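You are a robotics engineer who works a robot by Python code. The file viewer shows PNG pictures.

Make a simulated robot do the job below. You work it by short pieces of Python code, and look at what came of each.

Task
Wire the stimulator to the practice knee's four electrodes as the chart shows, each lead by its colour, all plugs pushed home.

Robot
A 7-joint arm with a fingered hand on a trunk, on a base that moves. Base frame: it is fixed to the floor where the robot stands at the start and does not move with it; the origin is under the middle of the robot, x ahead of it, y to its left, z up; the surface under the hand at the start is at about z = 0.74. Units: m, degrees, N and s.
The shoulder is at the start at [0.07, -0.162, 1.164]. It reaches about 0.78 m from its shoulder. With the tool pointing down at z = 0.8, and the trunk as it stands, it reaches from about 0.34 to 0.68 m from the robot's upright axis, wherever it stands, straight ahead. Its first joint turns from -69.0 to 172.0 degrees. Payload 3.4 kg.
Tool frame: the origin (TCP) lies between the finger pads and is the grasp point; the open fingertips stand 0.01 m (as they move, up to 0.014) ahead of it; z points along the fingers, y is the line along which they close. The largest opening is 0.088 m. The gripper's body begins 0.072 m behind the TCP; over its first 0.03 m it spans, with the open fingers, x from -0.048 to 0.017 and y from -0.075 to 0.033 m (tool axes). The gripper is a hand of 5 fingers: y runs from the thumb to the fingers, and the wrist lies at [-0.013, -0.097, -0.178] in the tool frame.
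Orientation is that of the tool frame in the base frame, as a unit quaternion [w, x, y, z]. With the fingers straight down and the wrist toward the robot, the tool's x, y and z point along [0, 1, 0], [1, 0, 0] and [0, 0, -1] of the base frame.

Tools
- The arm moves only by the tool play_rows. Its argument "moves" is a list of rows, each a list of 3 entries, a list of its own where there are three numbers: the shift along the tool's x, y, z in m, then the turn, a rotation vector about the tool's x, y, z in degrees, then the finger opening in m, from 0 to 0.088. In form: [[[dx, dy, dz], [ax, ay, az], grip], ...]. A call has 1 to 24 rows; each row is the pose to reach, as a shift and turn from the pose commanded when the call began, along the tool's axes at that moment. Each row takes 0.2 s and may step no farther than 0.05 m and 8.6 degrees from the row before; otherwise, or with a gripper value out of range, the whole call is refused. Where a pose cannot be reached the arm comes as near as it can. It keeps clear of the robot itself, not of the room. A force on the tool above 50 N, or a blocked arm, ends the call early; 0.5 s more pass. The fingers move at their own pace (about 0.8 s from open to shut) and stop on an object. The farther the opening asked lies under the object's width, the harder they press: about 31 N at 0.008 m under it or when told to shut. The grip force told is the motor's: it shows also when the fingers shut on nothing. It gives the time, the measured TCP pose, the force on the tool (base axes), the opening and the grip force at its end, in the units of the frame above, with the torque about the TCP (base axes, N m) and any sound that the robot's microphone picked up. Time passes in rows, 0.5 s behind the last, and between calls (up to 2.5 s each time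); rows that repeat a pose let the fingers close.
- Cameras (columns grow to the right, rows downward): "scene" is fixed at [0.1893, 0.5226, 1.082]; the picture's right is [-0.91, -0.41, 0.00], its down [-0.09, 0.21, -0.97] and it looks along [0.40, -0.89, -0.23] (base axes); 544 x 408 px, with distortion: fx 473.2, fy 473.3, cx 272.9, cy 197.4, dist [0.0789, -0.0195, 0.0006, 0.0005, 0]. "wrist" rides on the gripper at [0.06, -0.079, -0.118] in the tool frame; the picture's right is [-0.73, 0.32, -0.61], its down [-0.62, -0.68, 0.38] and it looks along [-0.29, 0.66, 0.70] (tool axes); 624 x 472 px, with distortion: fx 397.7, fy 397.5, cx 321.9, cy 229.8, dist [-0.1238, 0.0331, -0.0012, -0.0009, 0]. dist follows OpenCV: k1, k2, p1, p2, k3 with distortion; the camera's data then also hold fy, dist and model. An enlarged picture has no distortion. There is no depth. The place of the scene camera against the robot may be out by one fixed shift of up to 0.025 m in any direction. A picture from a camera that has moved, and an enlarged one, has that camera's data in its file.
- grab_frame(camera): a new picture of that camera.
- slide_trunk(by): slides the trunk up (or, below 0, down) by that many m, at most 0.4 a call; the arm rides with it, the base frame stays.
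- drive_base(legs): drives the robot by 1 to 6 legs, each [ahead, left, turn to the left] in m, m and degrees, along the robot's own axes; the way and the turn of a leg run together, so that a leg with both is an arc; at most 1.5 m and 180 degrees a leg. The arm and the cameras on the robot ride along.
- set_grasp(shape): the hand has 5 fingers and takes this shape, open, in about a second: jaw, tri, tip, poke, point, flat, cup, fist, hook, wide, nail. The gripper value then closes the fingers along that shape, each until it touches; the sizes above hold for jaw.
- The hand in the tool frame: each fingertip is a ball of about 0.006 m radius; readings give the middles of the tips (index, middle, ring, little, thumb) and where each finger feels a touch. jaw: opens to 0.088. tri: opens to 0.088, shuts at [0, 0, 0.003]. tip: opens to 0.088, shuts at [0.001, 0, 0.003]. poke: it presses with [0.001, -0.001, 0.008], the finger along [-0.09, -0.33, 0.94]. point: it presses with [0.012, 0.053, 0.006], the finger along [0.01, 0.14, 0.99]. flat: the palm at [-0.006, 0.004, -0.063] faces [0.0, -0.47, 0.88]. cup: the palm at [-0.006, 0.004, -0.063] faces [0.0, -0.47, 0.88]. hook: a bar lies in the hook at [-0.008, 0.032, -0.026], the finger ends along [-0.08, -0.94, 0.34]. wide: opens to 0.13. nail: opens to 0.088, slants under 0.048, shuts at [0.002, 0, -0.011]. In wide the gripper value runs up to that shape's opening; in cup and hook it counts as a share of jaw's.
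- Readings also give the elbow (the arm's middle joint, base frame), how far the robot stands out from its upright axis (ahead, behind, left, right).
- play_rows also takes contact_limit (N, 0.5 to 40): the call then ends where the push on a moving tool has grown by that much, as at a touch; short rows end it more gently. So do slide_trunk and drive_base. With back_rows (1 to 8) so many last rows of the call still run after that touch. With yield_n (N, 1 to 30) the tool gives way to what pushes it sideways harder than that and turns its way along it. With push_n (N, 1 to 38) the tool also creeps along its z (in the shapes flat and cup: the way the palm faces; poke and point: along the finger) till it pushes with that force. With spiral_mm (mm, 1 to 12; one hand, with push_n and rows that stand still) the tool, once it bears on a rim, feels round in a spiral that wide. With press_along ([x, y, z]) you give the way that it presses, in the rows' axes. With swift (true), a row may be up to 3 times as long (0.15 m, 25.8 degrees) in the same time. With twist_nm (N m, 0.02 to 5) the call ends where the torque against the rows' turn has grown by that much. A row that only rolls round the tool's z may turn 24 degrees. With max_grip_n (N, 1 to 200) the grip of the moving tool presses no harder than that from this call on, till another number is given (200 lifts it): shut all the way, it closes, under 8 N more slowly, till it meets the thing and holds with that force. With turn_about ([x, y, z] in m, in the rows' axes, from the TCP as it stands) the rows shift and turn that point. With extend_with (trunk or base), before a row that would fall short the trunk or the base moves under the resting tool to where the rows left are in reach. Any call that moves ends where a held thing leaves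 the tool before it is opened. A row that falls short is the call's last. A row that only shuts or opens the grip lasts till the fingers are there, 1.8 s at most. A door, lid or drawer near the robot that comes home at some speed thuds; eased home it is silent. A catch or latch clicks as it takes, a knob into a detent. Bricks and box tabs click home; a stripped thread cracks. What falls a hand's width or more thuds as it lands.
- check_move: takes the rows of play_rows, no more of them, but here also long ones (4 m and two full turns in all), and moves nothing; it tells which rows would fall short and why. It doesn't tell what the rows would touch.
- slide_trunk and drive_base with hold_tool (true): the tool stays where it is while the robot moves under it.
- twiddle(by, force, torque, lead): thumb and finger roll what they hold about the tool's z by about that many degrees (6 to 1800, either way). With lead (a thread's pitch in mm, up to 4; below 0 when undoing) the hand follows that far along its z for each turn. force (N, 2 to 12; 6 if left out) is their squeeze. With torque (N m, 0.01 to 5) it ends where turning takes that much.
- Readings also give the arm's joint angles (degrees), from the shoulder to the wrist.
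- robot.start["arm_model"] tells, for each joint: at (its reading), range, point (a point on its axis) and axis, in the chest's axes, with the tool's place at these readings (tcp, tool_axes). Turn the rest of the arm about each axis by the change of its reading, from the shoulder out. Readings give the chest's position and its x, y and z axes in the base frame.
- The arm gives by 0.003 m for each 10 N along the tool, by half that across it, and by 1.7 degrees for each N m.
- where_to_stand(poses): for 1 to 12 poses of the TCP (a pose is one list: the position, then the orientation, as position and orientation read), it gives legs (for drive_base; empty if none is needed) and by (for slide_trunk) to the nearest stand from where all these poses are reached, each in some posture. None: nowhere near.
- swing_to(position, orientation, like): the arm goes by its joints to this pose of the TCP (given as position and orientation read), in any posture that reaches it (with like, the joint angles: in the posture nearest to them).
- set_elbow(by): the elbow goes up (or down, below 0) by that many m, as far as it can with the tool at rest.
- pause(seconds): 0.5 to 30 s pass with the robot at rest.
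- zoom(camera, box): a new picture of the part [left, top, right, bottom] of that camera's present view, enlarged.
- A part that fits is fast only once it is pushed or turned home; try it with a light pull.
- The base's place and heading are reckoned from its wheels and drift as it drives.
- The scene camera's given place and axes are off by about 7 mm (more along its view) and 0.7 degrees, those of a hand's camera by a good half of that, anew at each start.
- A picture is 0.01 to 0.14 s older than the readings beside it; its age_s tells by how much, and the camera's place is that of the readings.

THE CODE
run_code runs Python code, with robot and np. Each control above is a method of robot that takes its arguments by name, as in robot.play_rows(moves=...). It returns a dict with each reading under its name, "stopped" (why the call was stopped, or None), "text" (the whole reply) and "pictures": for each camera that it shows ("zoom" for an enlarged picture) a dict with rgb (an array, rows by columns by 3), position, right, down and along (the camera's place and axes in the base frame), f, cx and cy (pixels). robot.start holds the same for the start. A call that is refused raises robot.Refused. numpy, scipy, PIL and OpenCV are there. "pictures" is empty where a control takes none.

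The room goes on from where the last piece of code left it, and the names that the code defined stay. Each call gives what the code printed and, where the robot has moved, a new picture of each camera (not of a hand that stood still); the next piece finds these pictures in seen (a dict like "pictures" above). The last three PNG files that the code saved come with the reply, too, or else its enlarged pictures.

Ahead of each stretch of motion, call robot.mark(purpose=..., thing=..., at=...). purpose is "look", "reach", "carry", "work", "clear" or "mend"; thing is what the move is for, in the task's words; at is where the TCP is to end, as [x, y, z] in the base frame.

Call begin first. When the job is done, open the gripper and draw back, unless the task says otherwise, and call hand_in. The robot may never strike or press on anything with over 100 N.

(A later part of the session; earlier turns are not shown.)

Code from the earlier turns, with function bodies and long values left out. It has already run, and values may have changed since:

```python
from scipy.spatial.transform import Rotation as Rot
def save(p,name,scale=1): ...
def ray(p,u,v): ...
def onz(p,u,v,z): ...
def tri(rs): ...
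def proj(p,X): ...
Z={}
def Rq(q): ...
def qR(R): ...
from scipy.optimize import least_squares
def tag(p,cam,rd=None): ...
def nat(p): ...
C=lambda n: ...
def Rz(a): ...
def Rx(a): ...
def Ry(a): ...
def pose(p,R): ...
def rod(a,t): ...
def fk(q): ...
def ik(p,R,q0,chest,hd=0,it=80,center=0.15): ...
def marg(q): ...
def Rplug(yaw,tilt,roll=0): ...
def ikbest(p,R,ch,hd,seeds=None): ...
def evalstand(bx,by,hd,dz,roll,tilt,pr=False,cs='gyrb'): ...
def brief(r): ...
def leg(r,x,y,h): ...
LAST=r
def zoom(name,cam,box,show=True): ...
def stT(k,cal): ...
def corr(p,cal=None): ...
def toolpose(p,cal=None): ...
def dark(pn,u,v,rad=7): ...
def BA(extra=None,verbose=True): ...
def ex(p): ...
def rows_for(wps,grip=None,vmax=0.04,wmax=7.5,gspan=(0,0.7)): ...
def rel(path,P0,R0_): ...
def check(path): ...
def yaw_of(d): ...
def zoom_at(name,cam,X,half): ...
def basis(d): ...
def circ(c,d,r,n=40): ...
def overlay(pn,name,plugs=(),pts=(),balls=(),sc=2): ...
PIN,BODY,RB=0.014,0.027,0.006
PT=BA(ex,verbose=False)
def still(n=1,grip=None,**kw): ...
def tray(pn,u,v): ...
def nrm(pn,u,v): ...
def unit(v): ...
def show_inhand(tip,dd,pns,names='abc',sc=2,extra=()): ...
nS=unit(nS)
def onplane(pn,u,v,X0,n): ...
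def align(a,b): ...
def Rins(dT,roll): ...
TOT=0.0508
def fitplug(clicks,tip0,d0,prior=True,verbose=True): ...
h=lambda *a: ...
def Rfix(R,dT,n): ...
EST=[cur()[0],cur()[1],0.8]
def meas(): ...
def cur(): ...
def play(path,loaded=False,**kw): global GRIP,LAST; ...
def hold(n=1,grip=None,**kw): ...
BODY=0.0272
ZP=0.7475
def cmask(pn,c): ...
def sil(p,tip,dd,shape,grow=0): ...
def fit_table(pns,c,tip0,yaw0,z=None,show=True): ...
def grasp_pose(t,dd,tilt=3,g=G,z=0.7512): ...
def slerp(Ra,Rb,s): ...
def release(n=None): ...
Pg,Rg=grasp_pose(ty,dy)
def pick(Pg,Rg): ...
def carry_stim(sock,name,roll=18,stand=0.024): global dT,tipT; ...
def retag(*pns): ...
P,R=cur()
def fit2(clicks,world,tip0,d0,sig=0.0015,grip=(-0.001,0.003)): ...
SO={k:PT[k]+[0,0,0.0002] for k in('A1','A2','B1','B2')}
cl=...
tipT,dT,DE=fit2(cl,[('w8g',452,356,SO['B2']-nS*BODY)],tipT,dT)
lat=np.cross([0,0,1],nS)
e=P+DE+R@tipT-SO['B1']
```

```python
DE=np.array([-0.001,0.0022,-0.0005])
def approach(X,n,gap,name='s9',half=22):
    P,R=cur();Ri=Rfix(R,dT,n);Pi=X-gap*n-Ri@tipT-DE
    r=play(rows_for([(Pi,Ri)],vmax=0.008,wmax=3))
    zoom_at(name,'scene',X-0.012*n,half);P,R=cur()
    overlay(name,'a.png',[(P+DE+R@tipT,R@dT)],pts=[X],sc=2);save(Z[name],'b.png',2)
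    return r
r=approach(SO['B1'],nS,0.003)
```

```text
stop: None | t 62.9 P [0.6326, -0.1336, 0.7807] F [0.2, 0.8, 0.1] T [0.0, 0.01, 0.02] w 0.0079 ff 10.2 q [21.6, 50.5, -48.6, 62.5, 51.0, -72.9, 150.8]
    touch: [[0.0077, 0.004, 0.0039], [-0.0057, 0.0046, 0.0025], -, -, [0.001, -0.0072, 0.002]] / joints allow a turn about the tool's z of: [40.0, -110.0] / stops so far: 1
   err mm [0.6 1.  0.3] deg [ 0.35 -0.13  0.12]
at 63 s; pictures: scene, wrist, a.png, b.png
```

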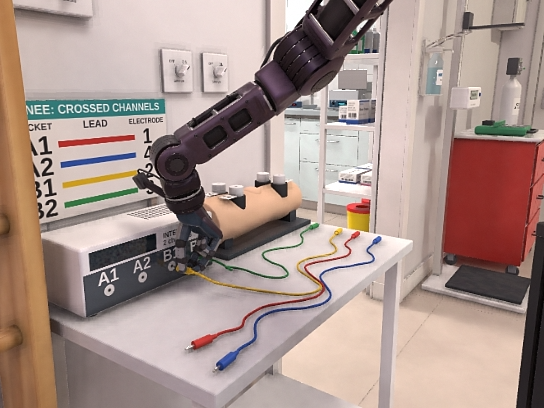

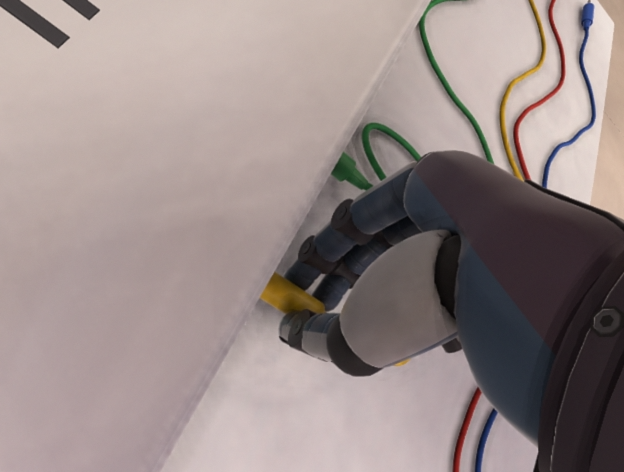

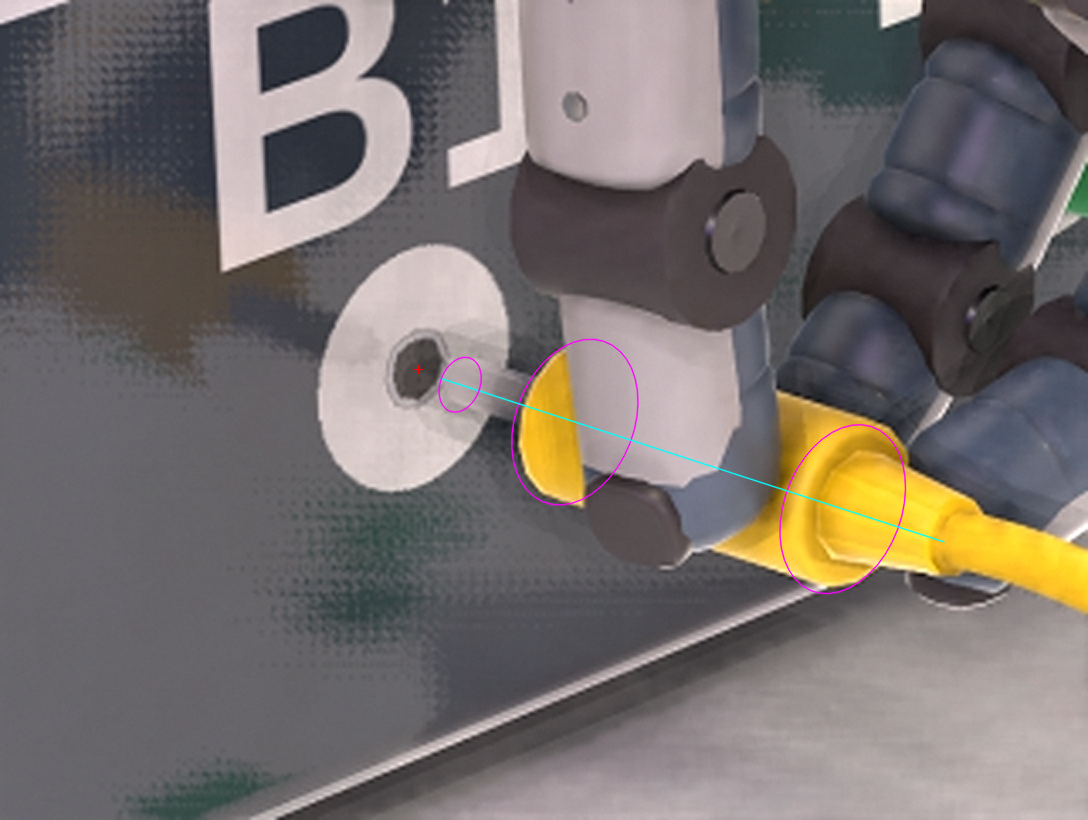

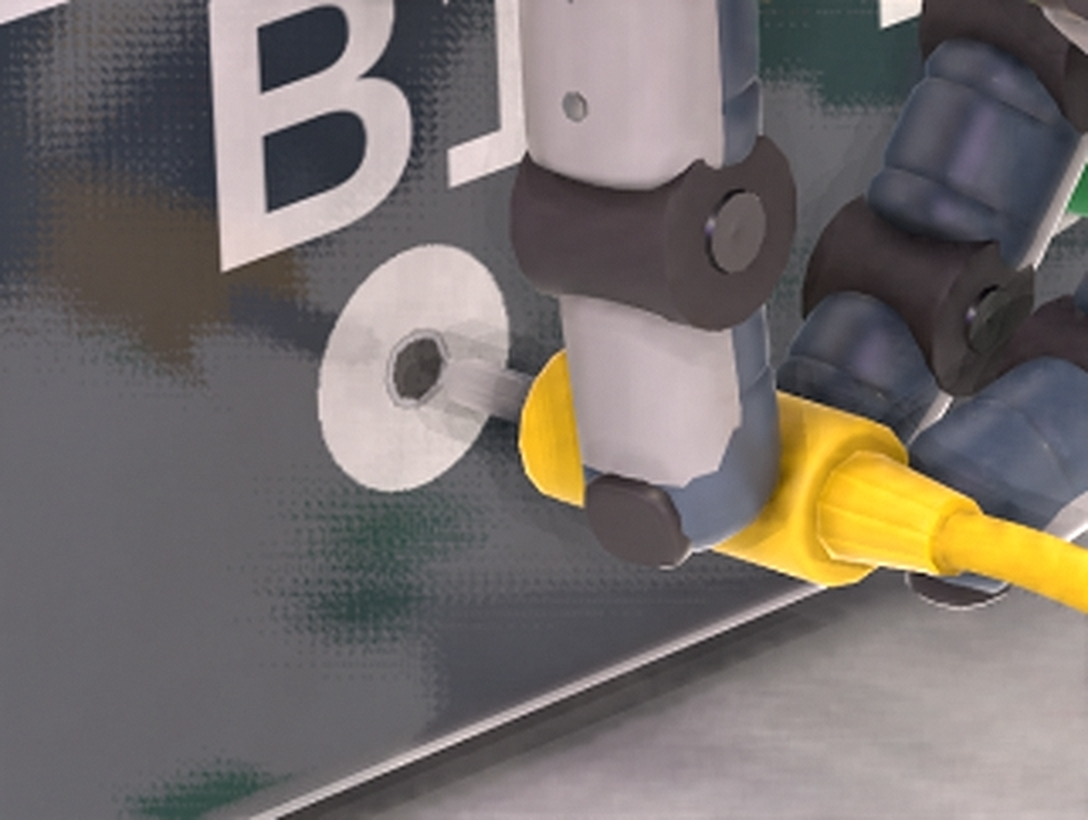

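```python
def enter(n,name,dist=0.0115,off=np.zeros(3)):
    P,R=cur()
    robot.mark(purpose='work',thing=name,at=(P+n*0.017).round(3).tolist())
    return play([(P+off+n*s,R,0) for s in np.linspace(0.0015,dist,7)],contact_limit=5)
def home(n,grip=18,lim=17,dist=0.017):
    P,R=cur();P0=meas()[0]
    r=play([(P+n*s,R,0) for s in np.r_[0.0005,0.001,np.arange(0.002,dist+1e-6,0.00125)]],contact_limit=lim,max_grip_n=grip)
    print('advance',(meas()[0]-P0)@n,r['fingertips']);return r
r=enter(nS,'yellow plug into socket B1')
if not r['stopped']: r=home(nS)
zoom_at('s9','scene',SO['B1']-0.012*nS,22);
```

```text
stop: None | t 64.8 P [0.6432, -0.1376, 0.7786] F [-2.8, 0.4, 0.0] T [0.0, 0.01, 0.01] w 0.0076 ff 9.9 q [23.4, 49.2, -48.4, 58.1, 51.2, -72.4, 147.7]
    touch: [[0.0082, 0.0042, 0.0031], [-0.0072, 0.0047, 0.0029], -, -, [0.0004, -0.0071, 0.002]] / joints allow a turn about the tool's z of: [30.0, -110.0] / stops so far: 1
   err mm [-0.3 -0.9 -1.9] deg [ 0.23 -0.09  0.08]
stop: None | t 68.2 P [0.6547, -0.1395, 0.7783] F [-15.5, 4.0, -0.6] T [0.0, -0.08, 0.01] w 0.0052 ff 18.4 q [26.3, 46.9, -48.4, 51.1, 51.3, -71.9, 143.0]
    touch: [[0.006, 0.0047, 0.0031], [-0.0057, 0.0047, 0.0017], -, -, [-0.0008, -0.0077, 0.0017]] / joints allow a turn about the tool's z of: [20.0, -110.0] / heard: snap / stops so far: 1
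   err mm [-5.3  1.  -1.6] deg [-0.25  0.44  0.24]
advance 0.01164275652954234 [[0.0051, 0.0068, 0.0034], [-0.0058, 0.0078, 0.0027], [-0.0213, -0.0042, -0.0555], [-0.0309, -0.0047, -0.06], [-0.0029, -0.0107, 0.0025]]
at 68 s; pictures: scene, wrist, 165_zoom.png
```

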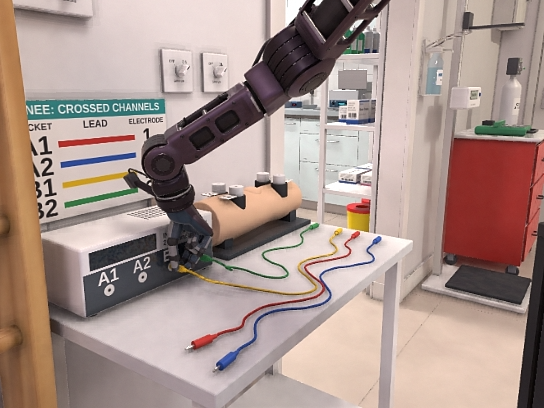

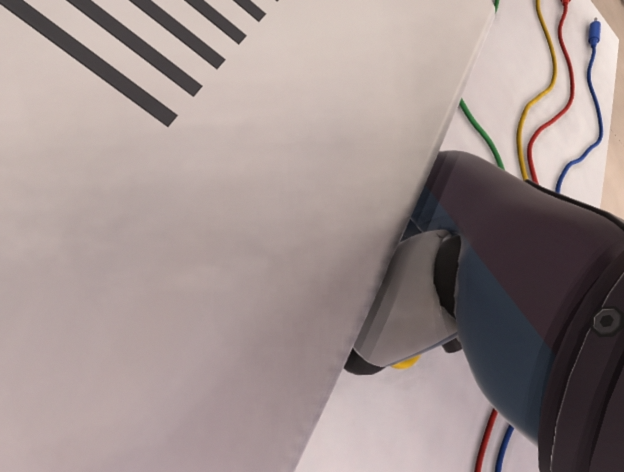

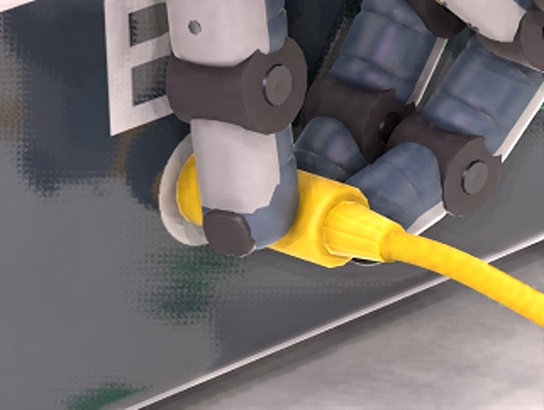

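```python
def lightpull(n,back=0.0115):
    P,R=cur();return play([(P-n*s,R,0) for s in (back*0.35,back*0.7,back,back,back)],loaded=True)
r=lightpull(nS)
zoom_at('s9','scene',SO['B1']-0.012*nS,22)
zoom('s_rb2','scene',[175,320,255,380])
tr,dr=fit_table(['s_rb2'],'r',[0.512,0.04],-15,show=False);tb,db=fit_table(['s_rb2'],'b',[0.457,0.068],-6,show=False)
overlay('s_rb2','b.png',[(tr,dr),(tb,db)],sc=1);save(Z['s9'],'a.png')
```

```text
stop: None | t 69.7 P [0.6481, -0.1366, 0.7795] F [-0.9, 1.8, 1.3] T [-0.01, 0.0, 0.1] w 0.0057 ff 18.1 q [24.5, 48.3, -48.2, 55.7, 50.6, -72.6, 146.2]
    mean force: [0.93, 0.68, -0.21] / touch: [[0.005, 0.0058, 0.0026], [-0.0075, 0.0021, 0.0014], -, -, [0.003, -0.007, 0.0017]] / joints allow a turn about the tool's z of: [30.0, -110.0] / stops so far: 1
   err mm [-0.7  1.5 -0.4] deg [-0.3  -0.02  0.15]
r tip [0.5185 0.04   0.7475] yaw -22.7 score -4.66
b tip [0.4577 0.068  0.7475] yaw -6.6 score -4.0
at 70 s; pictures: scene, wrist, b.png, a.png
```

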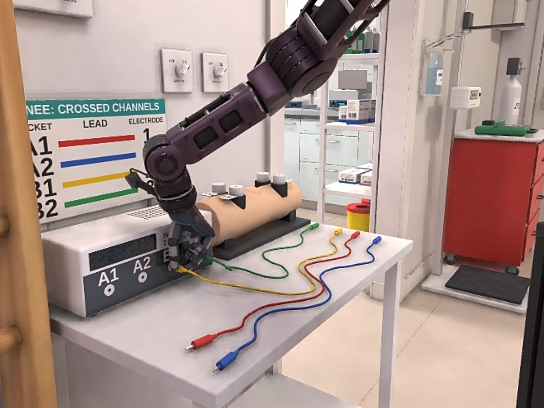

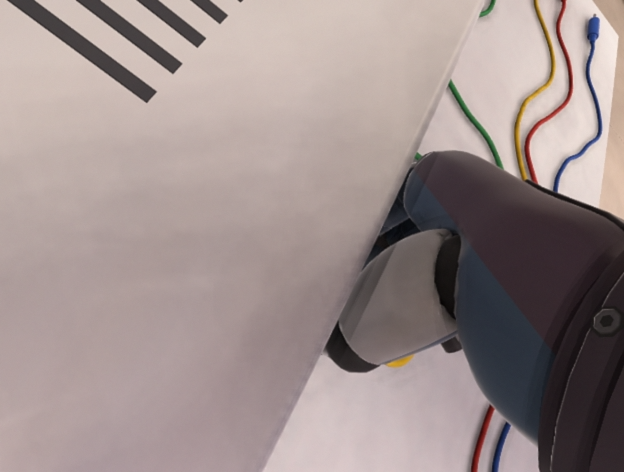

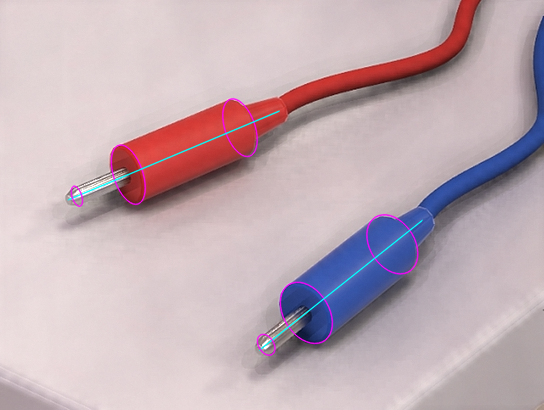

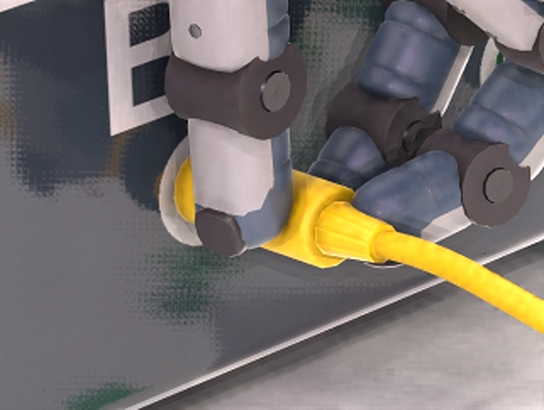

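```python
def go_next(t,dd,old,new):
    global Pg,Rg
    Pg,Rg=grasp_pose(t,dd)
    P,R=cur();Rm=slerp(R,Rg,[0.25,0.9]);v=Pg-P;v[2]=0
    wp=[(P-R[:,2]*0.028-nS*0.005,R),(P-nS*0.015+0.2*v+[0,0,0.05],Rm[0]),(Pg-0.08*v+[0,0,0.055],Rm[1]),(Pg+[0,0,0.018],Rg)]
    txt=check(rows_for(wp,vmax=0.035));print(txt)
    if not txt.startswith('every row'): return
    robot.mark(purpose='clear',thing=old,at=(P-R[:,2]*0.03).round(3).tolist())
    release()
    robot.mark(purpose='reach',thing=new,at=Pg.round(3).tolist())
    r=play(rows_for(wp,vmax=0.035,grip=0.024))
    zoom_at('w_h','wrist',Pg+dd*0.01,70);zoom_at('s_h','scene',Pg+[0,0,0.008],35);retag('w_h','s_h')
    overlay('w_h','a.png',[(t,dd)],sc=1);P,R=cur();overlay('s_h','b.png',[(t,dd)],balls=P+np.array(r['fingertips'])@R.T,sc=1)
go_next(tr,dr,'yellow plug in socket B1','red lead, stimulator-end plug')
```

```text
every row is in reach
fingertips at the last pose, as now bent (base frame): [[0.515, 0.01, 0.766], [0.506, -0.004, 0.767], [0.492, -0.013, 0.822], [0.487, -0.022, 0.827], [0.496, 0.014, 0.767]]
stop: None | t 71.1 P [0.6497, -0.1373, 0.779] F [0.2, 0.0, 0.0] T [0.0, 0.03, -0.01] w 0.0245 ff 0.0 q [24.4, 48.3, -48.2, 55.6, 50.7, -72.6, 146.2]
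    mean force: [-0.32, 0.69, 0.06] / joints allow a turn about the tool's z of: [30.0, -110.0] / stops so far: 1
   err mm [ 0.9  0.8 -0.9] deg [-0.3  -0.02  0.15]
stop: None | t 74.3 P [0.5065, 0.0064, 0.7688] F [-0.4, -0.5, 0.1] T [0.0, -0.01, -0.02] w 0.0245 ff 0.1 q [46.5, 41.0, -117.3, 95.5, 13.4, -78.2, 155.7]
    joints allow a turn about the tool's z of: [30.0, -120.0] / stops so far: 1
   err mm [ 1.  -1.6 -0.4] deg [-0.39  0.26  0.09]
at 74 s; pictures: scene, wrist, a.png, b.png
```

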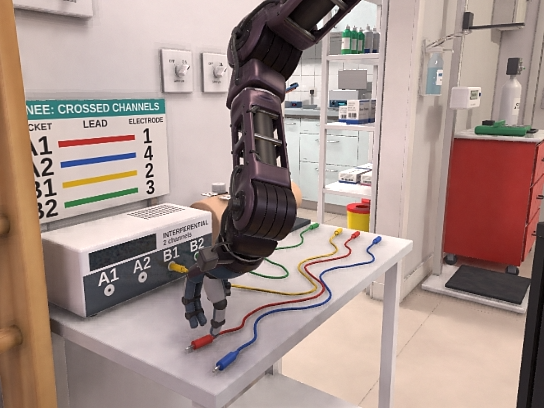

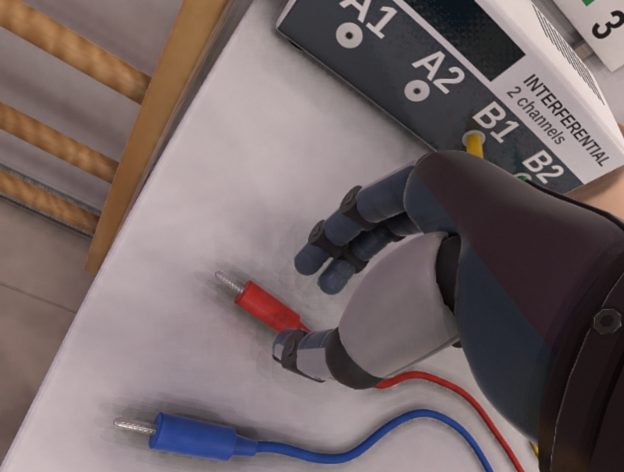

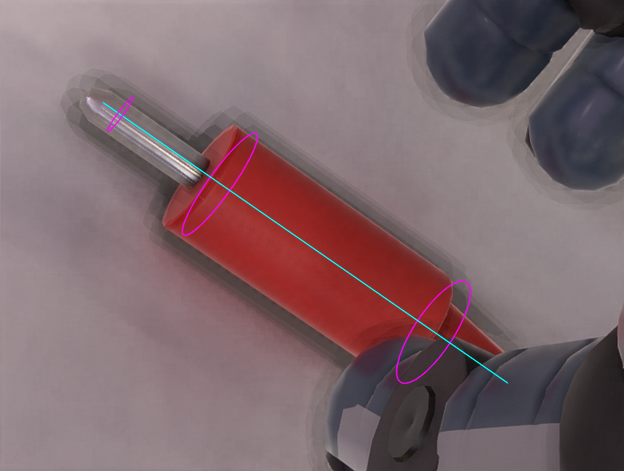

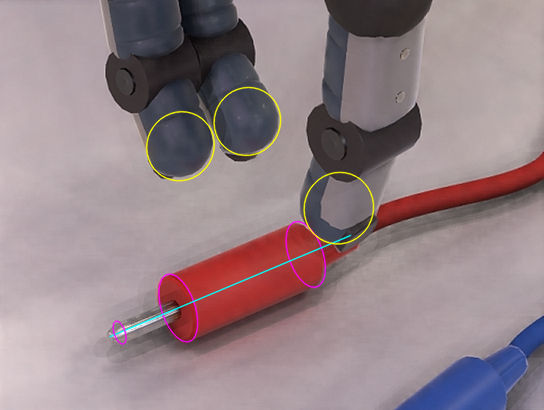

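```python
zoom('w_so','wrist',[320,10,470,123]);retag('w_so')
tr2,dr2=fit_table(['w_h'],'r',tr,-22.7,show=False)
t_=onz(corr(Z['w_h']),88,101,ZP);print(t_,tr)
overlay('w_so','a.png',pts=[SO['A1'],SO['A2']],sc=1)
Pg,Rg=grasp_pose(t_,dr)
tipT=np.array([0.035,-0.002,0.005]);dT=unit([1,-0.05,0.04])
for roll in (18,28,35):
    Ri=Rins(dT,roll);Pi=SO['A1']+0.02*nS-Ri@tipT;P,R=cur();Rm=slerp(R,Ri,[0.2,0.85]);v=Pi-P;v[2]=0
    print(roll,check(rows_for([(P+0.15*v+[0,0,0.025],Rm[0]),(Pi-0.06*nS+[0,0,0.012],Rm[1]),(Pi-0.04*nS,Ri),(Pi,Ri)],vmax=0.03)))
```

```text
r tip [0.5191 0.0419 0.7475] yaw -23.1 score -3.49
[0.5183 0.0414 0.7475] [0.5185 0.04   0.7475]
18 every row is in reach
fingertips at the last pose, as now bent (base frame): [[0.682, -0.029, 0.772], [0.669, -0.026, 0.772], [0.656, -0.016, 0.826], [0.646, -0.012, 0.831], [0.685, 0.006, 0.784]]
28 every row is in reach
fingertips at the last pose, as now bent (base frame): [[0.683, -0.028, 0.769], [0.669, -0.025, 0.769], [0.654, -0.024, 0.824], [0.644, -0.022, 0.829], [0.684, 0.005, 0.787]]
35 every row is in reach
fingertips at the last pose, as now bent (base frame): [[0.683, -0.027, 0.767], [0.669, -0.023, 0.767], [0.653, -0.029, 0.821], [0.643, -0.028, 0.826], [0.684, 0.003, 0.789]]
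at 74 s; pictures: scene, wrist, a.png
```

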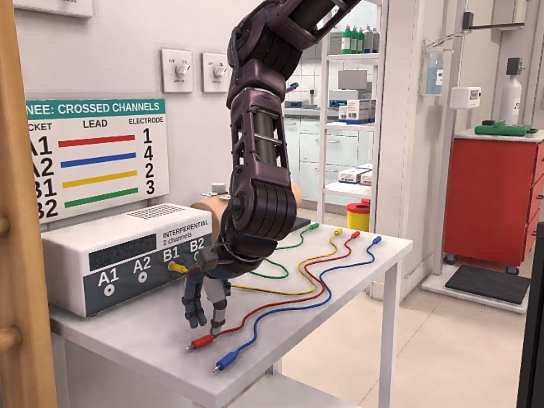

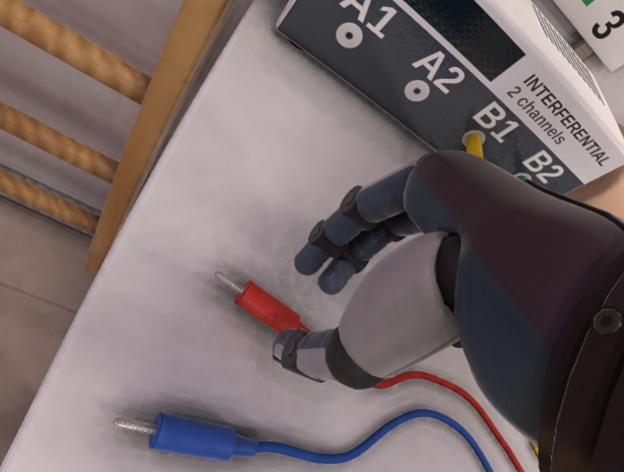

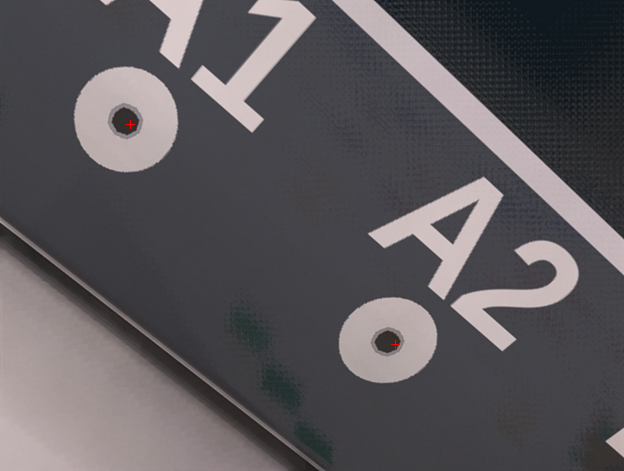

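```python
r=pick(Pg,Rg)
if r['grip_width']>0.006 and r['finger_force']>3: r=carry_stim('A1','red lead to socket A1',roll=26)
```

```text
stop: None | t 75.5 P [0.5044, 0.0087, 0.7513] F [0.6, -1.0, 0.3] T [-0.01, 0.04, 0.02] w 0.023 ff 0.1 q [44.4, 38.8, -116.7, 90.8, 12.9, -76.1, 156.1]
    joints allow a turn about the tool's z of: [30.0, -110.0] / stops so far: 1
   err mm [-0.8 -0.8 -0.4] deg [-0.23  0.23 -0.  ]
stop: None | t 76.9 P [0.5046, 0.01, 0.75] F [0.2, -0.4, 3.8] T [-0.09, -0.03, 0.06] w 0.023 ff 0.1 q [44.2, 38.4, -116.5, 90.0, 12.9, -75.8, 156.0]
    mean force: [0.12, -0.09, 1.4] / touch: [-, [-0.0109, 0.0144, 0.0089], -, -, -] / joints allow a turn about the tool's z of: [40.0, -110.0] / stops so far: 1
   err mm [-0.3  0.8 -1.6] deg [-0.33  0.02 -0.01]
stop: None | t 78.2 P [0.5044, 0.01, 0.7495] F [0.4, 1.1, 0.5] T [-0.02, -0.02, 0.03] w 0.0093 ff 5.1 q [44.2, 38.6, -116.5, 90.4, 12.8, -75.9, 156.0]
    mean force: [0.47, -0.03, 3.44] / touch: [[0.0075, 0.0059, 0.0042], [-0.0089, 0.0065, 0.0051], -, -, [0.0001, -0.0058, 0.0022]] / joints allow a turn about the tool's z of: [30.0, -110.0] / stops so far: 1
   err mm [-0.2  0.  -0.5] deg [0.19 0.13 0.  ]
[[0.007, 0.0105, 0.0043], [-0.0079, 0.0098, 0.0033], [-0.0209, -0.0062, -0.0507], [-0.0291, -0.0076, -0.0543], [-0.0001, -0.0114, 0.0023]]
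stop: None | t 79.2 P [0.5056, 0.0079, 0.7678] F [-0.2, -0.2, -0.1] T [0.04, 0.01, 0.0] w 0.0086 ff 5.1 q [45.6, 41.1, -115.9, 95.4, 13.0, -78.5, 155.0]
    touch: [[0.0078, 0.0046, 0.0028], [-0.0075, 0.0053, 0.003], -, -, [-0.0002, -0.0065, 0.0016]] / joints allow a turn about the tool's z of: [30.0, -120.0] / stops so far: 1
   err mm [ 1.2 -1.1 -0.7] deg [-0.06  0.1   0.  ]
[[0.0081, 0.0099, 0.0038], [-0.0079, 0.0098, 0.0033], [-0.0207, -0.0049, -0.0532], [-0.0307, -0.0057, -0.0583], [-0.0001, -0.0114, 0.0023]]
stop: None | t 82.3 P [0.6356, -0.0031, 0.7792] F [-0.1, -0.2, -0.9] T [-0.02, 0.0, 0.06] w 0.0069 ff 9.8 q [45.1, 43.8, -86.0, 61.0, 67.0, -60.7, 166.4]
    touch: [[0.0075, 0.0045, 0.004], [-0.0078, 0.0057, 0.0027], -, -, [0.0008, -0.0056, 0.0027]] / joints allow a turn about the tool's z of: [50.0, -120.0] / stops so far: 1
   err mm [-1.8  0.3 -0.8] deg [ 0.27 -0.23  0.03]
at 82 s; pictures: scene, wrist, a.png, b.png
```

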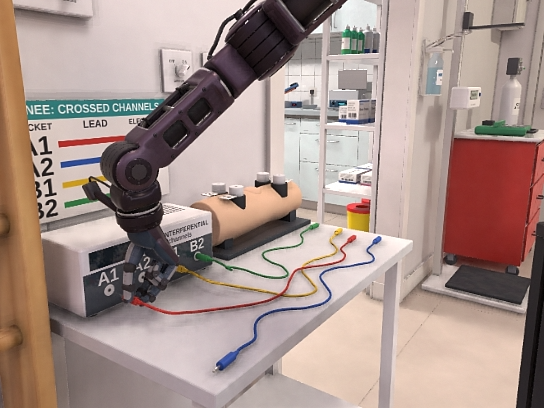

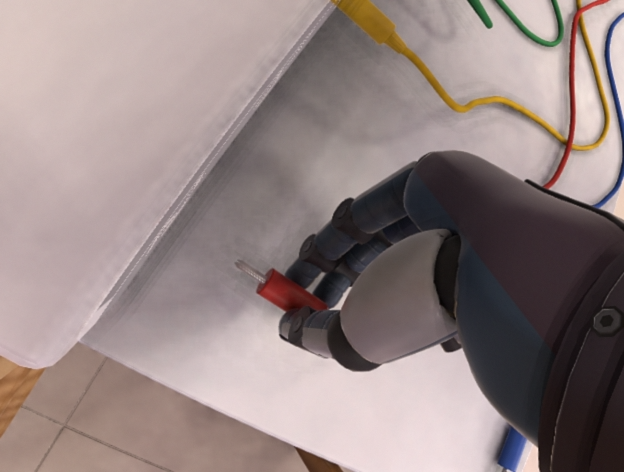

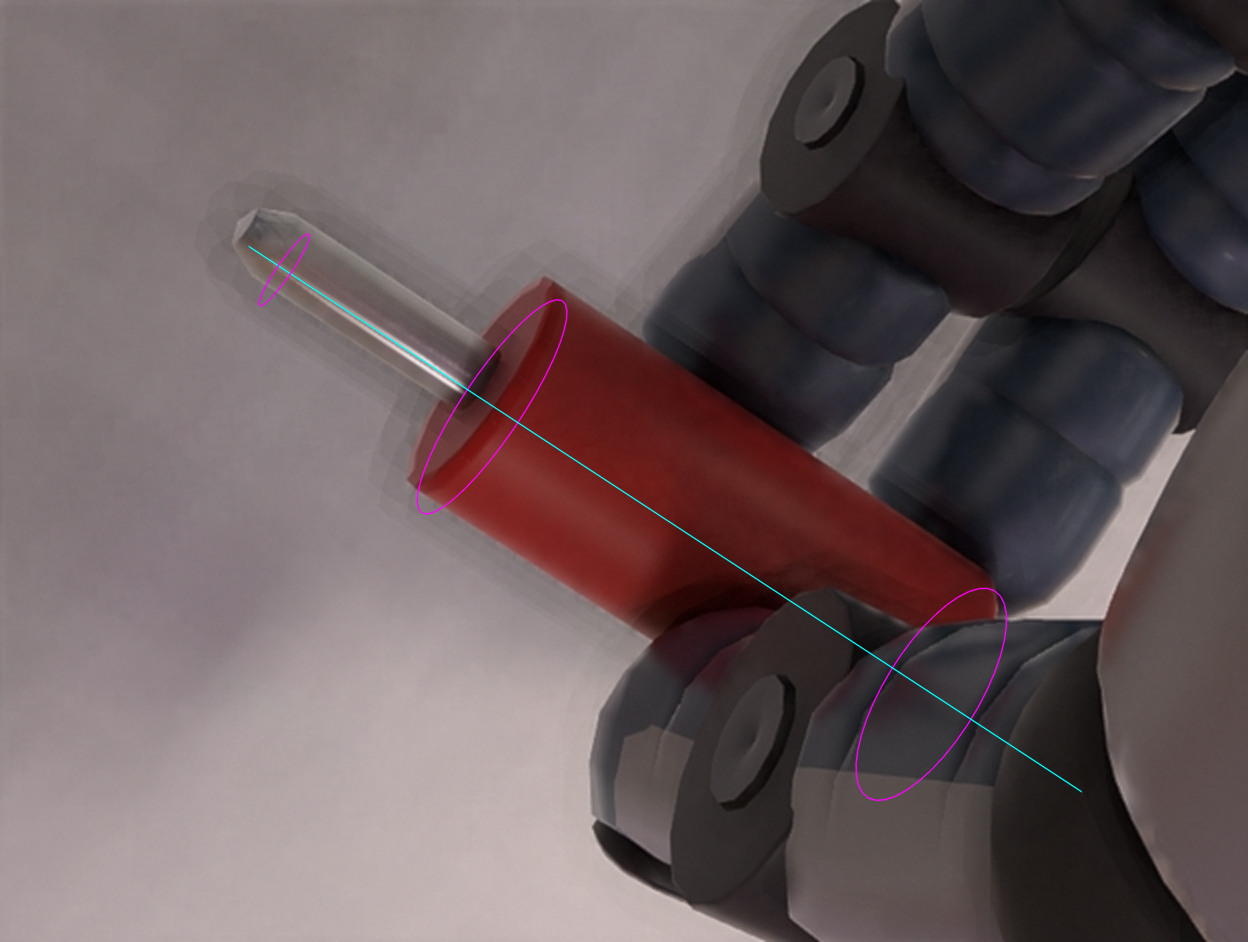

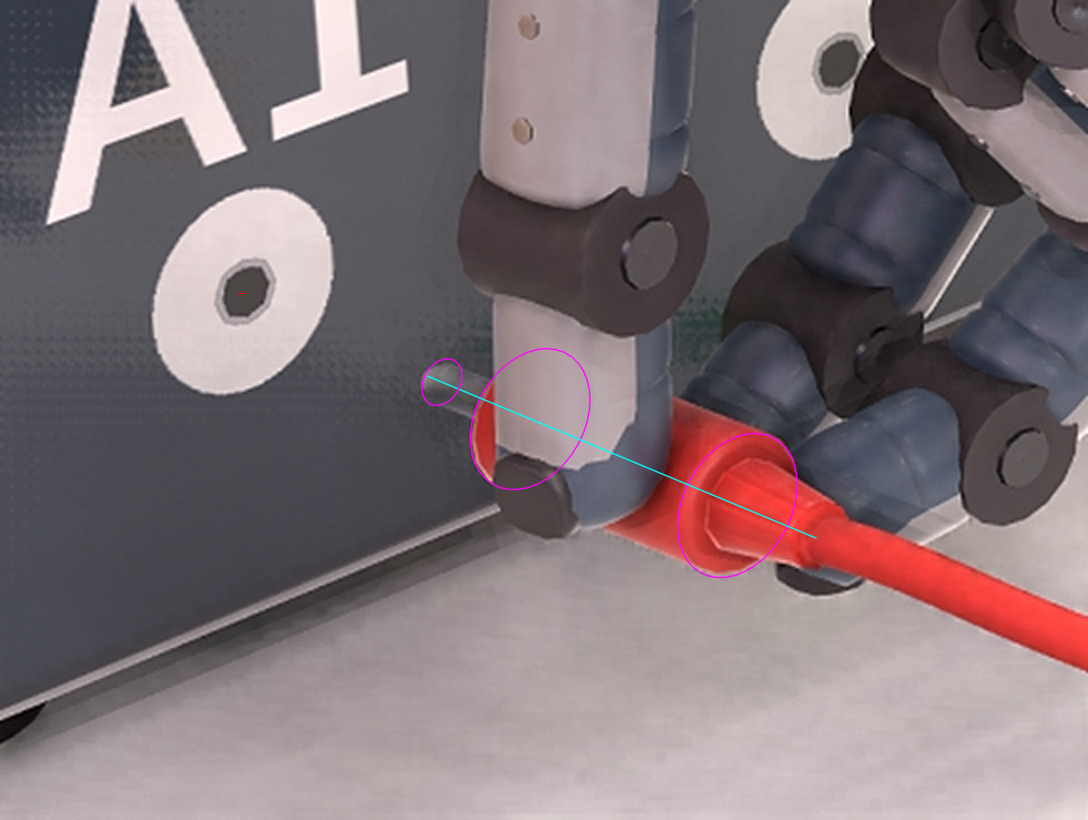

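```python
for k,p in Z.items():
    if p['cam']=='wrist':
        A=np.stack([p['right'],p['down'],p['along']],1)
        print(k,(p['R'].T@(np.array(p['position'])-p['P'])*1000).round(2),(p['R'].T@A[:,2]).round(4),p.get('age_s'))
```

```text
w_plugs [  59.6  -79.2 -116.8] [-0.2886  0.6571  0.6964] 0.115
w_el [  59.6  -79.2 -116.8] [-0.2886  0.6571  0.6964] 0.115
w_sock [  59.6  -79.2 -116.8] [-0.2886  0.6571  0.6964] 0.115
W0 [  59.6  -79.2 -116.8] [-0.2886  0.6571  0.6964] 0.115
W1 [  61.17  -77.83 -117.14] [-0.2919  0.6554  0.6966] 0.095
w1_a [  61.17  -77.83 -117.14] [-0.2919  0.6554  0.6966] 0.095
W2 [  59.91  -78.04 -117.91] [-0.2895  0.6586  0.6946] 0.113
w2_pl [  59.91  -78.04 -117.91] [-0.2895  0.6586  0.6946] 0.113
w2_so [  59.91  -78.04 -117.91] [-0.2895  0.6586  0.6946] 0.113
w3_g [  58.84  -79.32 -117.44] [-0.2879  0.6558  0.6978] 0.119
w3_so [  58.84  -79.32 -117.44] [-0.2879  0.6558  0.6978] 0.119
W3 [  58.84  -79.32 -117.44] [-0.2879  0.6558  0.6978] 0.119
w4_g [  60.29  -79.2  -118.74] [-0.2899  0.6562  0.6966] 0.092
w5_g [  59.24  -79.76 -117.09] [-0.2899  0.6595  0.6935] 0.116
w6_g [  60.19  -79.25 -118.39] [-0.2884  0.656   0.6976] 0.12
w7_g [  60.45  -79.87 -117.65] [-0.2887  0.6566  0.6968] 0.11
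w8 [  60.56  -77.79 -117.3 ] [-0.2893  0.6565  0.6966] 0.109
w9 [  59.82  -79.82 -117.17] [-0.2888  0.6573  0.6962] 0.112
w_h [  59.25  -78.97 -117.46] [-0.2865  0.6567  0.6976] 0.108
w8g [  58.71  -78.42 -118.27] [-0.2902  0.6573  0.6955] 0.104
w_so [  59.25  -78.97 -117.46] [-0.2865  0.6567  0.6976] 0.108
at 82 s; pictures: none, as the robot has not moved
```

```python
ws=[Z[k] for k in ('W0','W1','W2','W3','w4_g','w5_g','w6_g','w7_g','w8','w9','w_h','w8g')]
MT=np.mean([p['R'].T@(np.array(p['position'])-p['P']) for p in ws],0)
MR=Rot.from_matrix([p['R'].T@np.stack([p['right'],p['down'],p['along']],1) for p in ws]).mean().as_matrix()
def campose(p):
    A=Rot.from_matrix(np.stack([p['right'],p['down'],p['along']],1)).as_matrix();R=A@MR.T;return np.array(p['position'])-R@MT,R
def retag(*pns):
    Pe,Re=cur()
    for pn in pns:
        p=Z[pn]
        if p['cam']=='wrist':
            p['position']=Pe+Re@MT;p['right'],p['down'],p['along']=(Re@MR).T
        p['P'],p['R']=Pe,Re
print(MT,campose(LAST['pictures']['wrist'])[0],meas()[0],cur()[0])
zoom('w8g','wrist',[320,0,440,91]);retag('w8','s8','w8g')
overlay('w8g','a.png',[(SO['B1']+PIN*nS,nS)],sc=2)
print(onplane('s8',*dark('s8',122,145.5,14),SO['A1'],nS)-SO['A1'])
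```

```text
Traceback (most recent call last):
  File "code59", line 14, in <module>
    print(MT,campose(LAST['pictures']['wrist'])[0],meas()[0],cur()[0])
                     ~~~~~~~~~~~~~~~~^^^^^^^^^
KeyError: 'wrist'
at 82 s; pictures: none, as the robot has not moved
```

```python
zoom('w8g','wrist',[320,0,440,91])
print(MT,campose(Z['w8g'])[0],meas()[0],cur()[0])
retag('w8','s8','w8g')
overlay('w8g','a.png',[(SO['B1']+PIN*nS,nS)],sc=2)
print(onplane('s8',*dark('s8',122,145.5,14),SO['A1'],nS)-SO['A1'])
```

```text
[ 0.0598 -0.079  -0.1176] [ 0.6362 -0.0041  0.7784] [ 0.6356 -0.0031  0.7792] [ 0.6367 -0.0033  0.7797]
[-0.0001 -0.0004 -0.0002]
at 82 s; pictures: a.png
```

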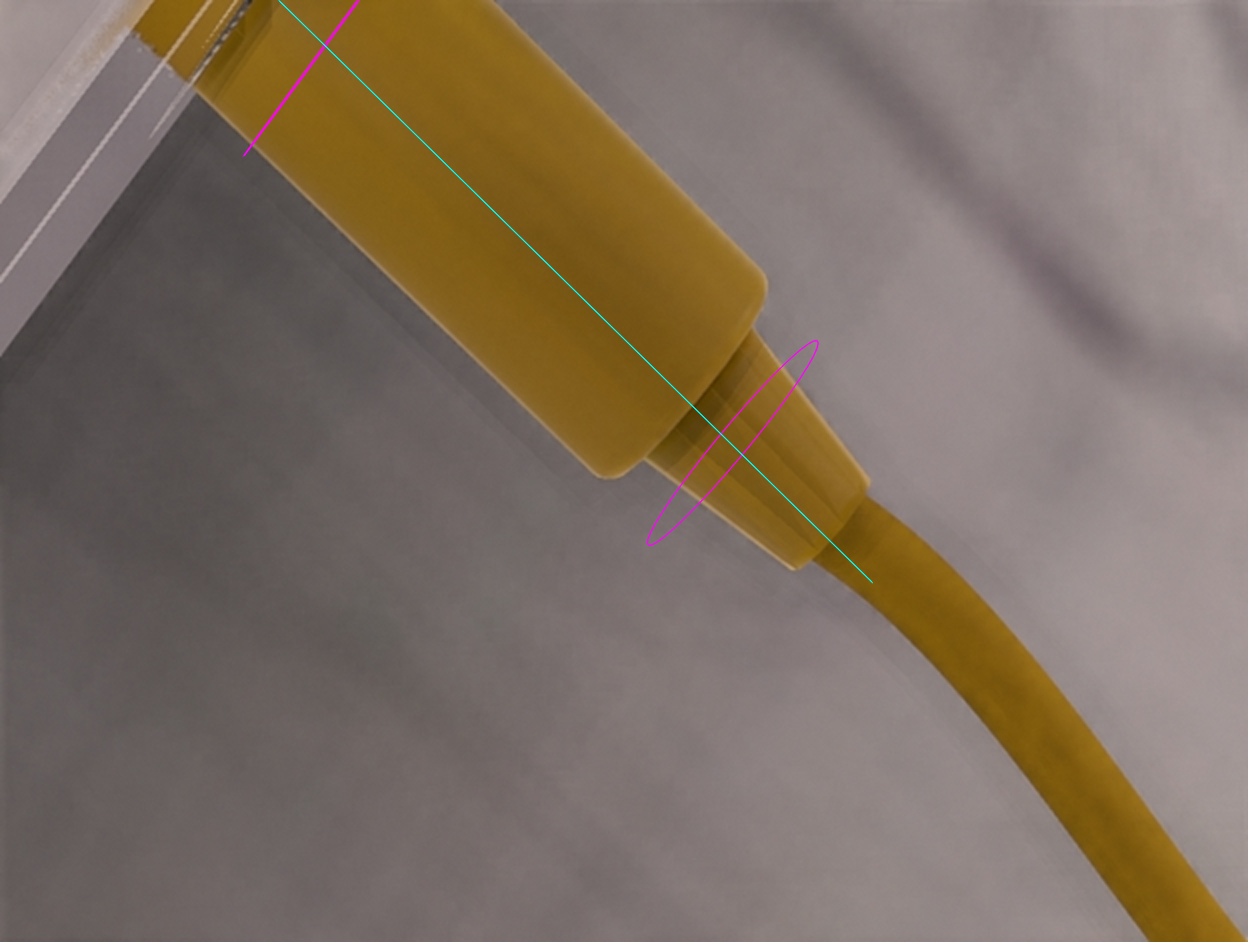

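```python
SO['A1']=SO['A1']+[0,-0.0001,-0.0003]
cl=h(('s8',0,424,376),('s8',TOT,821,537),('s8',PIN+BODY,740,503),('s8','e',690,404),('s8','e',620,537),('w8',0,243,221),('w8',PIN,477,378),('w8','e',600,313),('w8','e',900,515),('w8','e',450,511),('w8','e',650,637))
tipT,dT,DE=fit2(cl,[('w8g',687/2,381/2,SO['B1']-nS*BODY,0.001)],tipT,dT)
P,R=cur();e=P+DE+R@tipT-SO['A1'];print(e@nS,e@lat,e[2],R@dT)
r=approach(SO['A1'],nS,0.003)
```

```text
tip [ 0.0352 -0.0023  0.0049] dir [ 0.9978 -0.0452  0.0481] offset [-0.0024  0.001   0.0001] res [ 0.4  0.7 -0.3 -0.9 -0.4  0.2 -0.1  0.1 -1.1  0.1  0.8  0.5 -0.3 -0.4
  0.2 -0.2  0.6 -0.9  0.3  0.2  0.   0.  -1.6  0.7  0. ] sd [0.2 0.4 0.7 0.4 0.6 0.6 0.7 0.8]
-0.027086309257495878 0.0008076539701827333 9.186971468255756e-05 [ 0.9786 -0.2056  0.0051]
stop: None | t 83.8 P [0.6601, -0.0095, 0.7805] F [-0.6, 0.3, 0.2] T [0.01, 0.0, -0.01] w 0.0069 ff 9.8 q [45.9, 41.6, -84.4, 52.4, 69.9, -60.4, 158.7]
    touch: [[0.0082, 0.0054, 0.0049], [-0.007, 0.0057, 0.0031], -, -, [0.0005, -0.0054, 0.0035]] / joints allow a turn about the tool's z of: [30.0, -110.0] / stops so far: 1
   err mm [-0.  -0.5  0.8] deg [ 0.22 -0.41  0.15]
at 84 s; pictures: scene, wrist, a.png, b.png
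```

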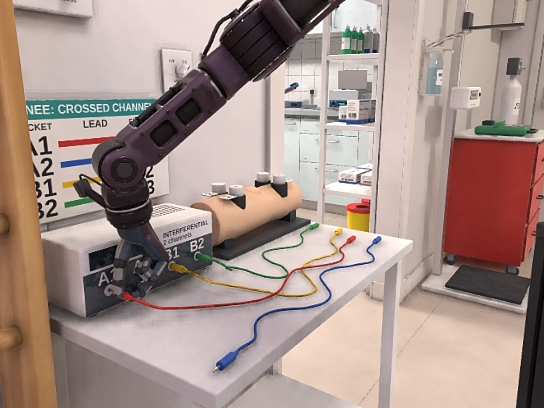

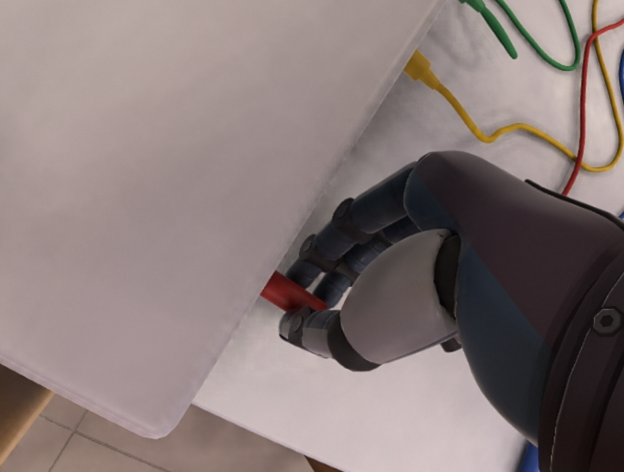

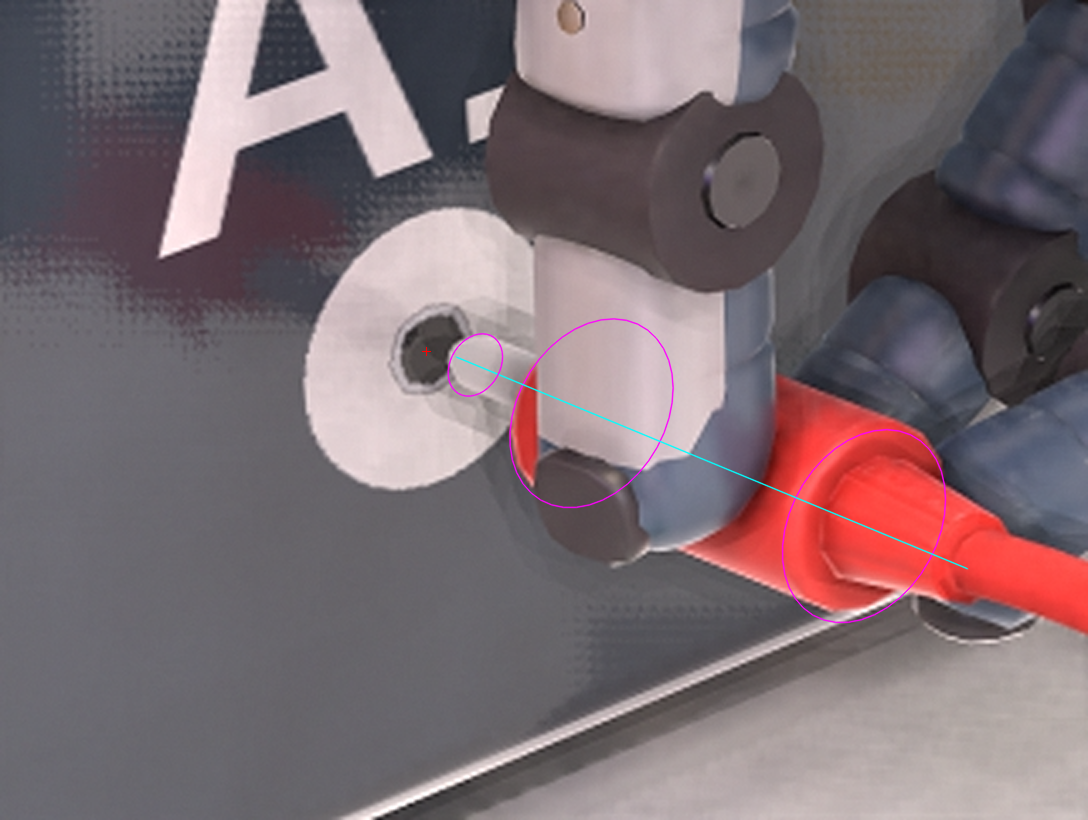

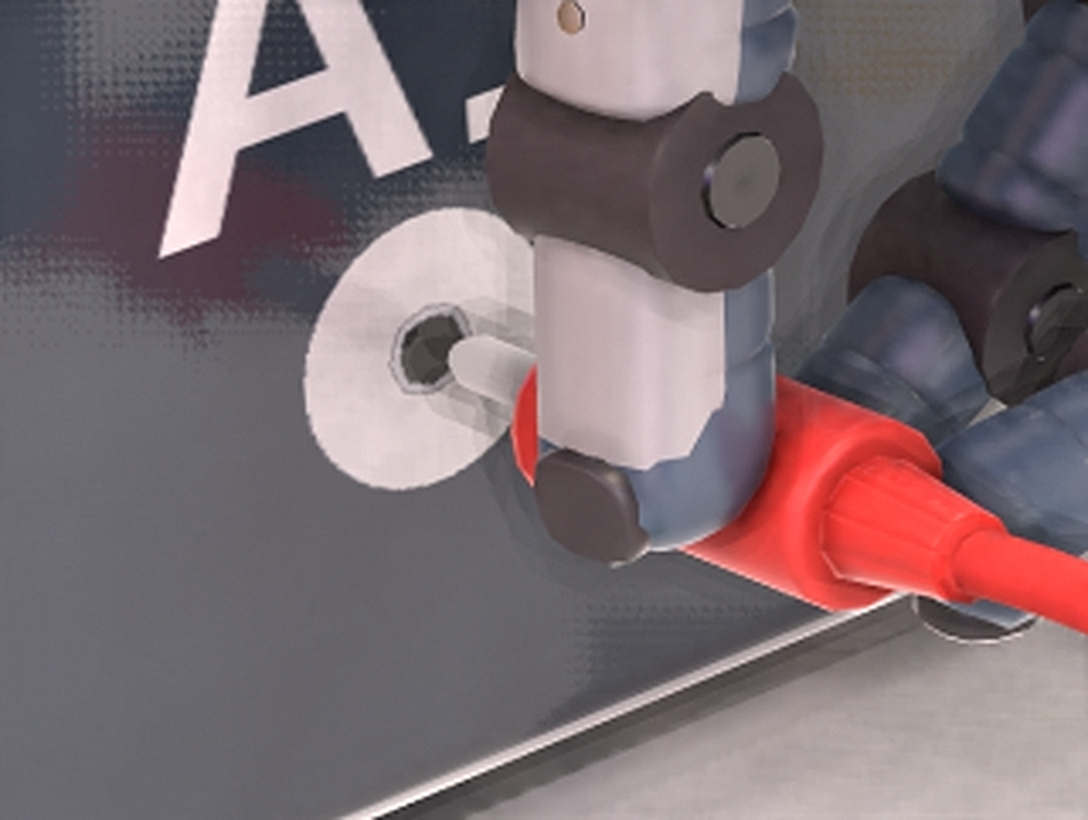

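```python
r=enter(nS,'red plug into socket A1')
if not r['stopped']: r=home(nS)
zoom_at('s9','scene',SO['A1']-0.012*nS,22);
```

```text
stop: None | t 85.5 P [0.6709, -0.0113, 0.7794] F [-3.4, -0.3, 0.1] T [-0.03, 0.04, -0.01] w 0.0068 ff 10.2 q [46.4, 39.7, -83.4, 46.9, 71.6, -60.3, 154.2]
    touch: [[0.0081, 0.0062, 0.0042], [-0.0064, 0.0059, 0.0027], -, -, [-0.0003, -0.0059, 0.003]] / joints allow a turn about the tool's z of: [20.0, -110.0] / stops so far: 1
   err mm [-0.5  0.3 -0.6] deg [ 0.06 -0.01  0.03]
stop: None | t 89.0 P [0.6842, -0.0141, 0.7779] F [-14.6, 1.2, -0.8] T [0.0, -0.04, 0.0] w 0.0052 ff 18.4 q [47.0, 36.0, -81.8, 37.1, 73.9, -60.1, 146.8]
    touch: [[0.0063, 0.0047, 0.0042], [-0.0073, 0.0056, 0.0023], -, -, [-0.0019, -0.006, 0.0019]] / joints allow a turn about the tool's z of: [10.0, -110.0] / heard: snap / stops so far: 1
   err mm [-3.8  1.  -2.1] deg [-0.02  0.2   0.19]
advance 0.013591446656741927 [[0.0057, 0.0094, 0.0033], [-0.0074, 0.0093, 0.003], [-0.0209, -0.0043, -0.0547], [-0.0306, -0.0049, -0.0586], [-0.0021, -0.0101, 0.002]]
at 89 s; pictures: scene, wrist, 203_zoom.png
```

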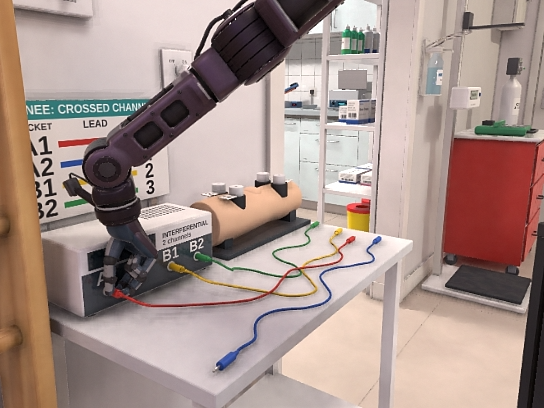

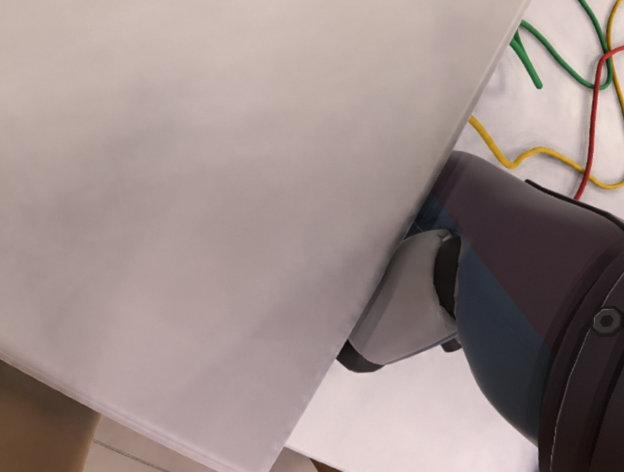

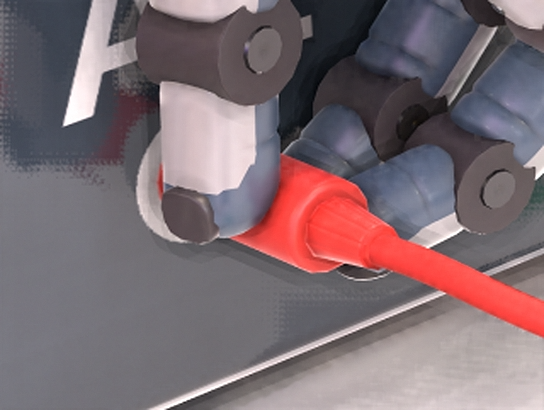

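```python
r=lightpull(nS,0.0105)
zoom_at('s9','scene',SO['A1']-0.012*nS,22)
zoom('s_rb2','scene',[190,335,260,387])
tb,db=fit_table(['s_rb2'],'b',[0.457,0.068],-6,show=False)
overlay('s_rb2','b.png',[(tb,db)],sc=1);save(Z['s9'],'a.png')
```

```text
stop: None | t 90.0 P [0.6811, -0.0135, 0.7804] F [1.8, 0.5, -1.3] T [-0.07, -0.02, 0.09] w 0.0047 ff 18.4 q [46.7, 38.4, -82.3, 43.2, 72.1, -60.4, 151.3]
    mean force: [1.39, -0.23, -1.82] / touch: [[0.008, 0.0048, 0.0037], [-0.0072, 0.0058, 0.0026], -, -, [0.0016, -0.0058, 0.0031]] / joints allow a turn about the tool's z of: [10.0, -110.0] / stops so far: 1
   err mm [ 3.4 -0.6  0.4] deg [ 0.05 -0.06  0.25]
b tip [0.4577 0.0681 0.7475] yaw -6.7 score -3.98
at 90 s; pictures: scene, wrist, b.png, a.png
```

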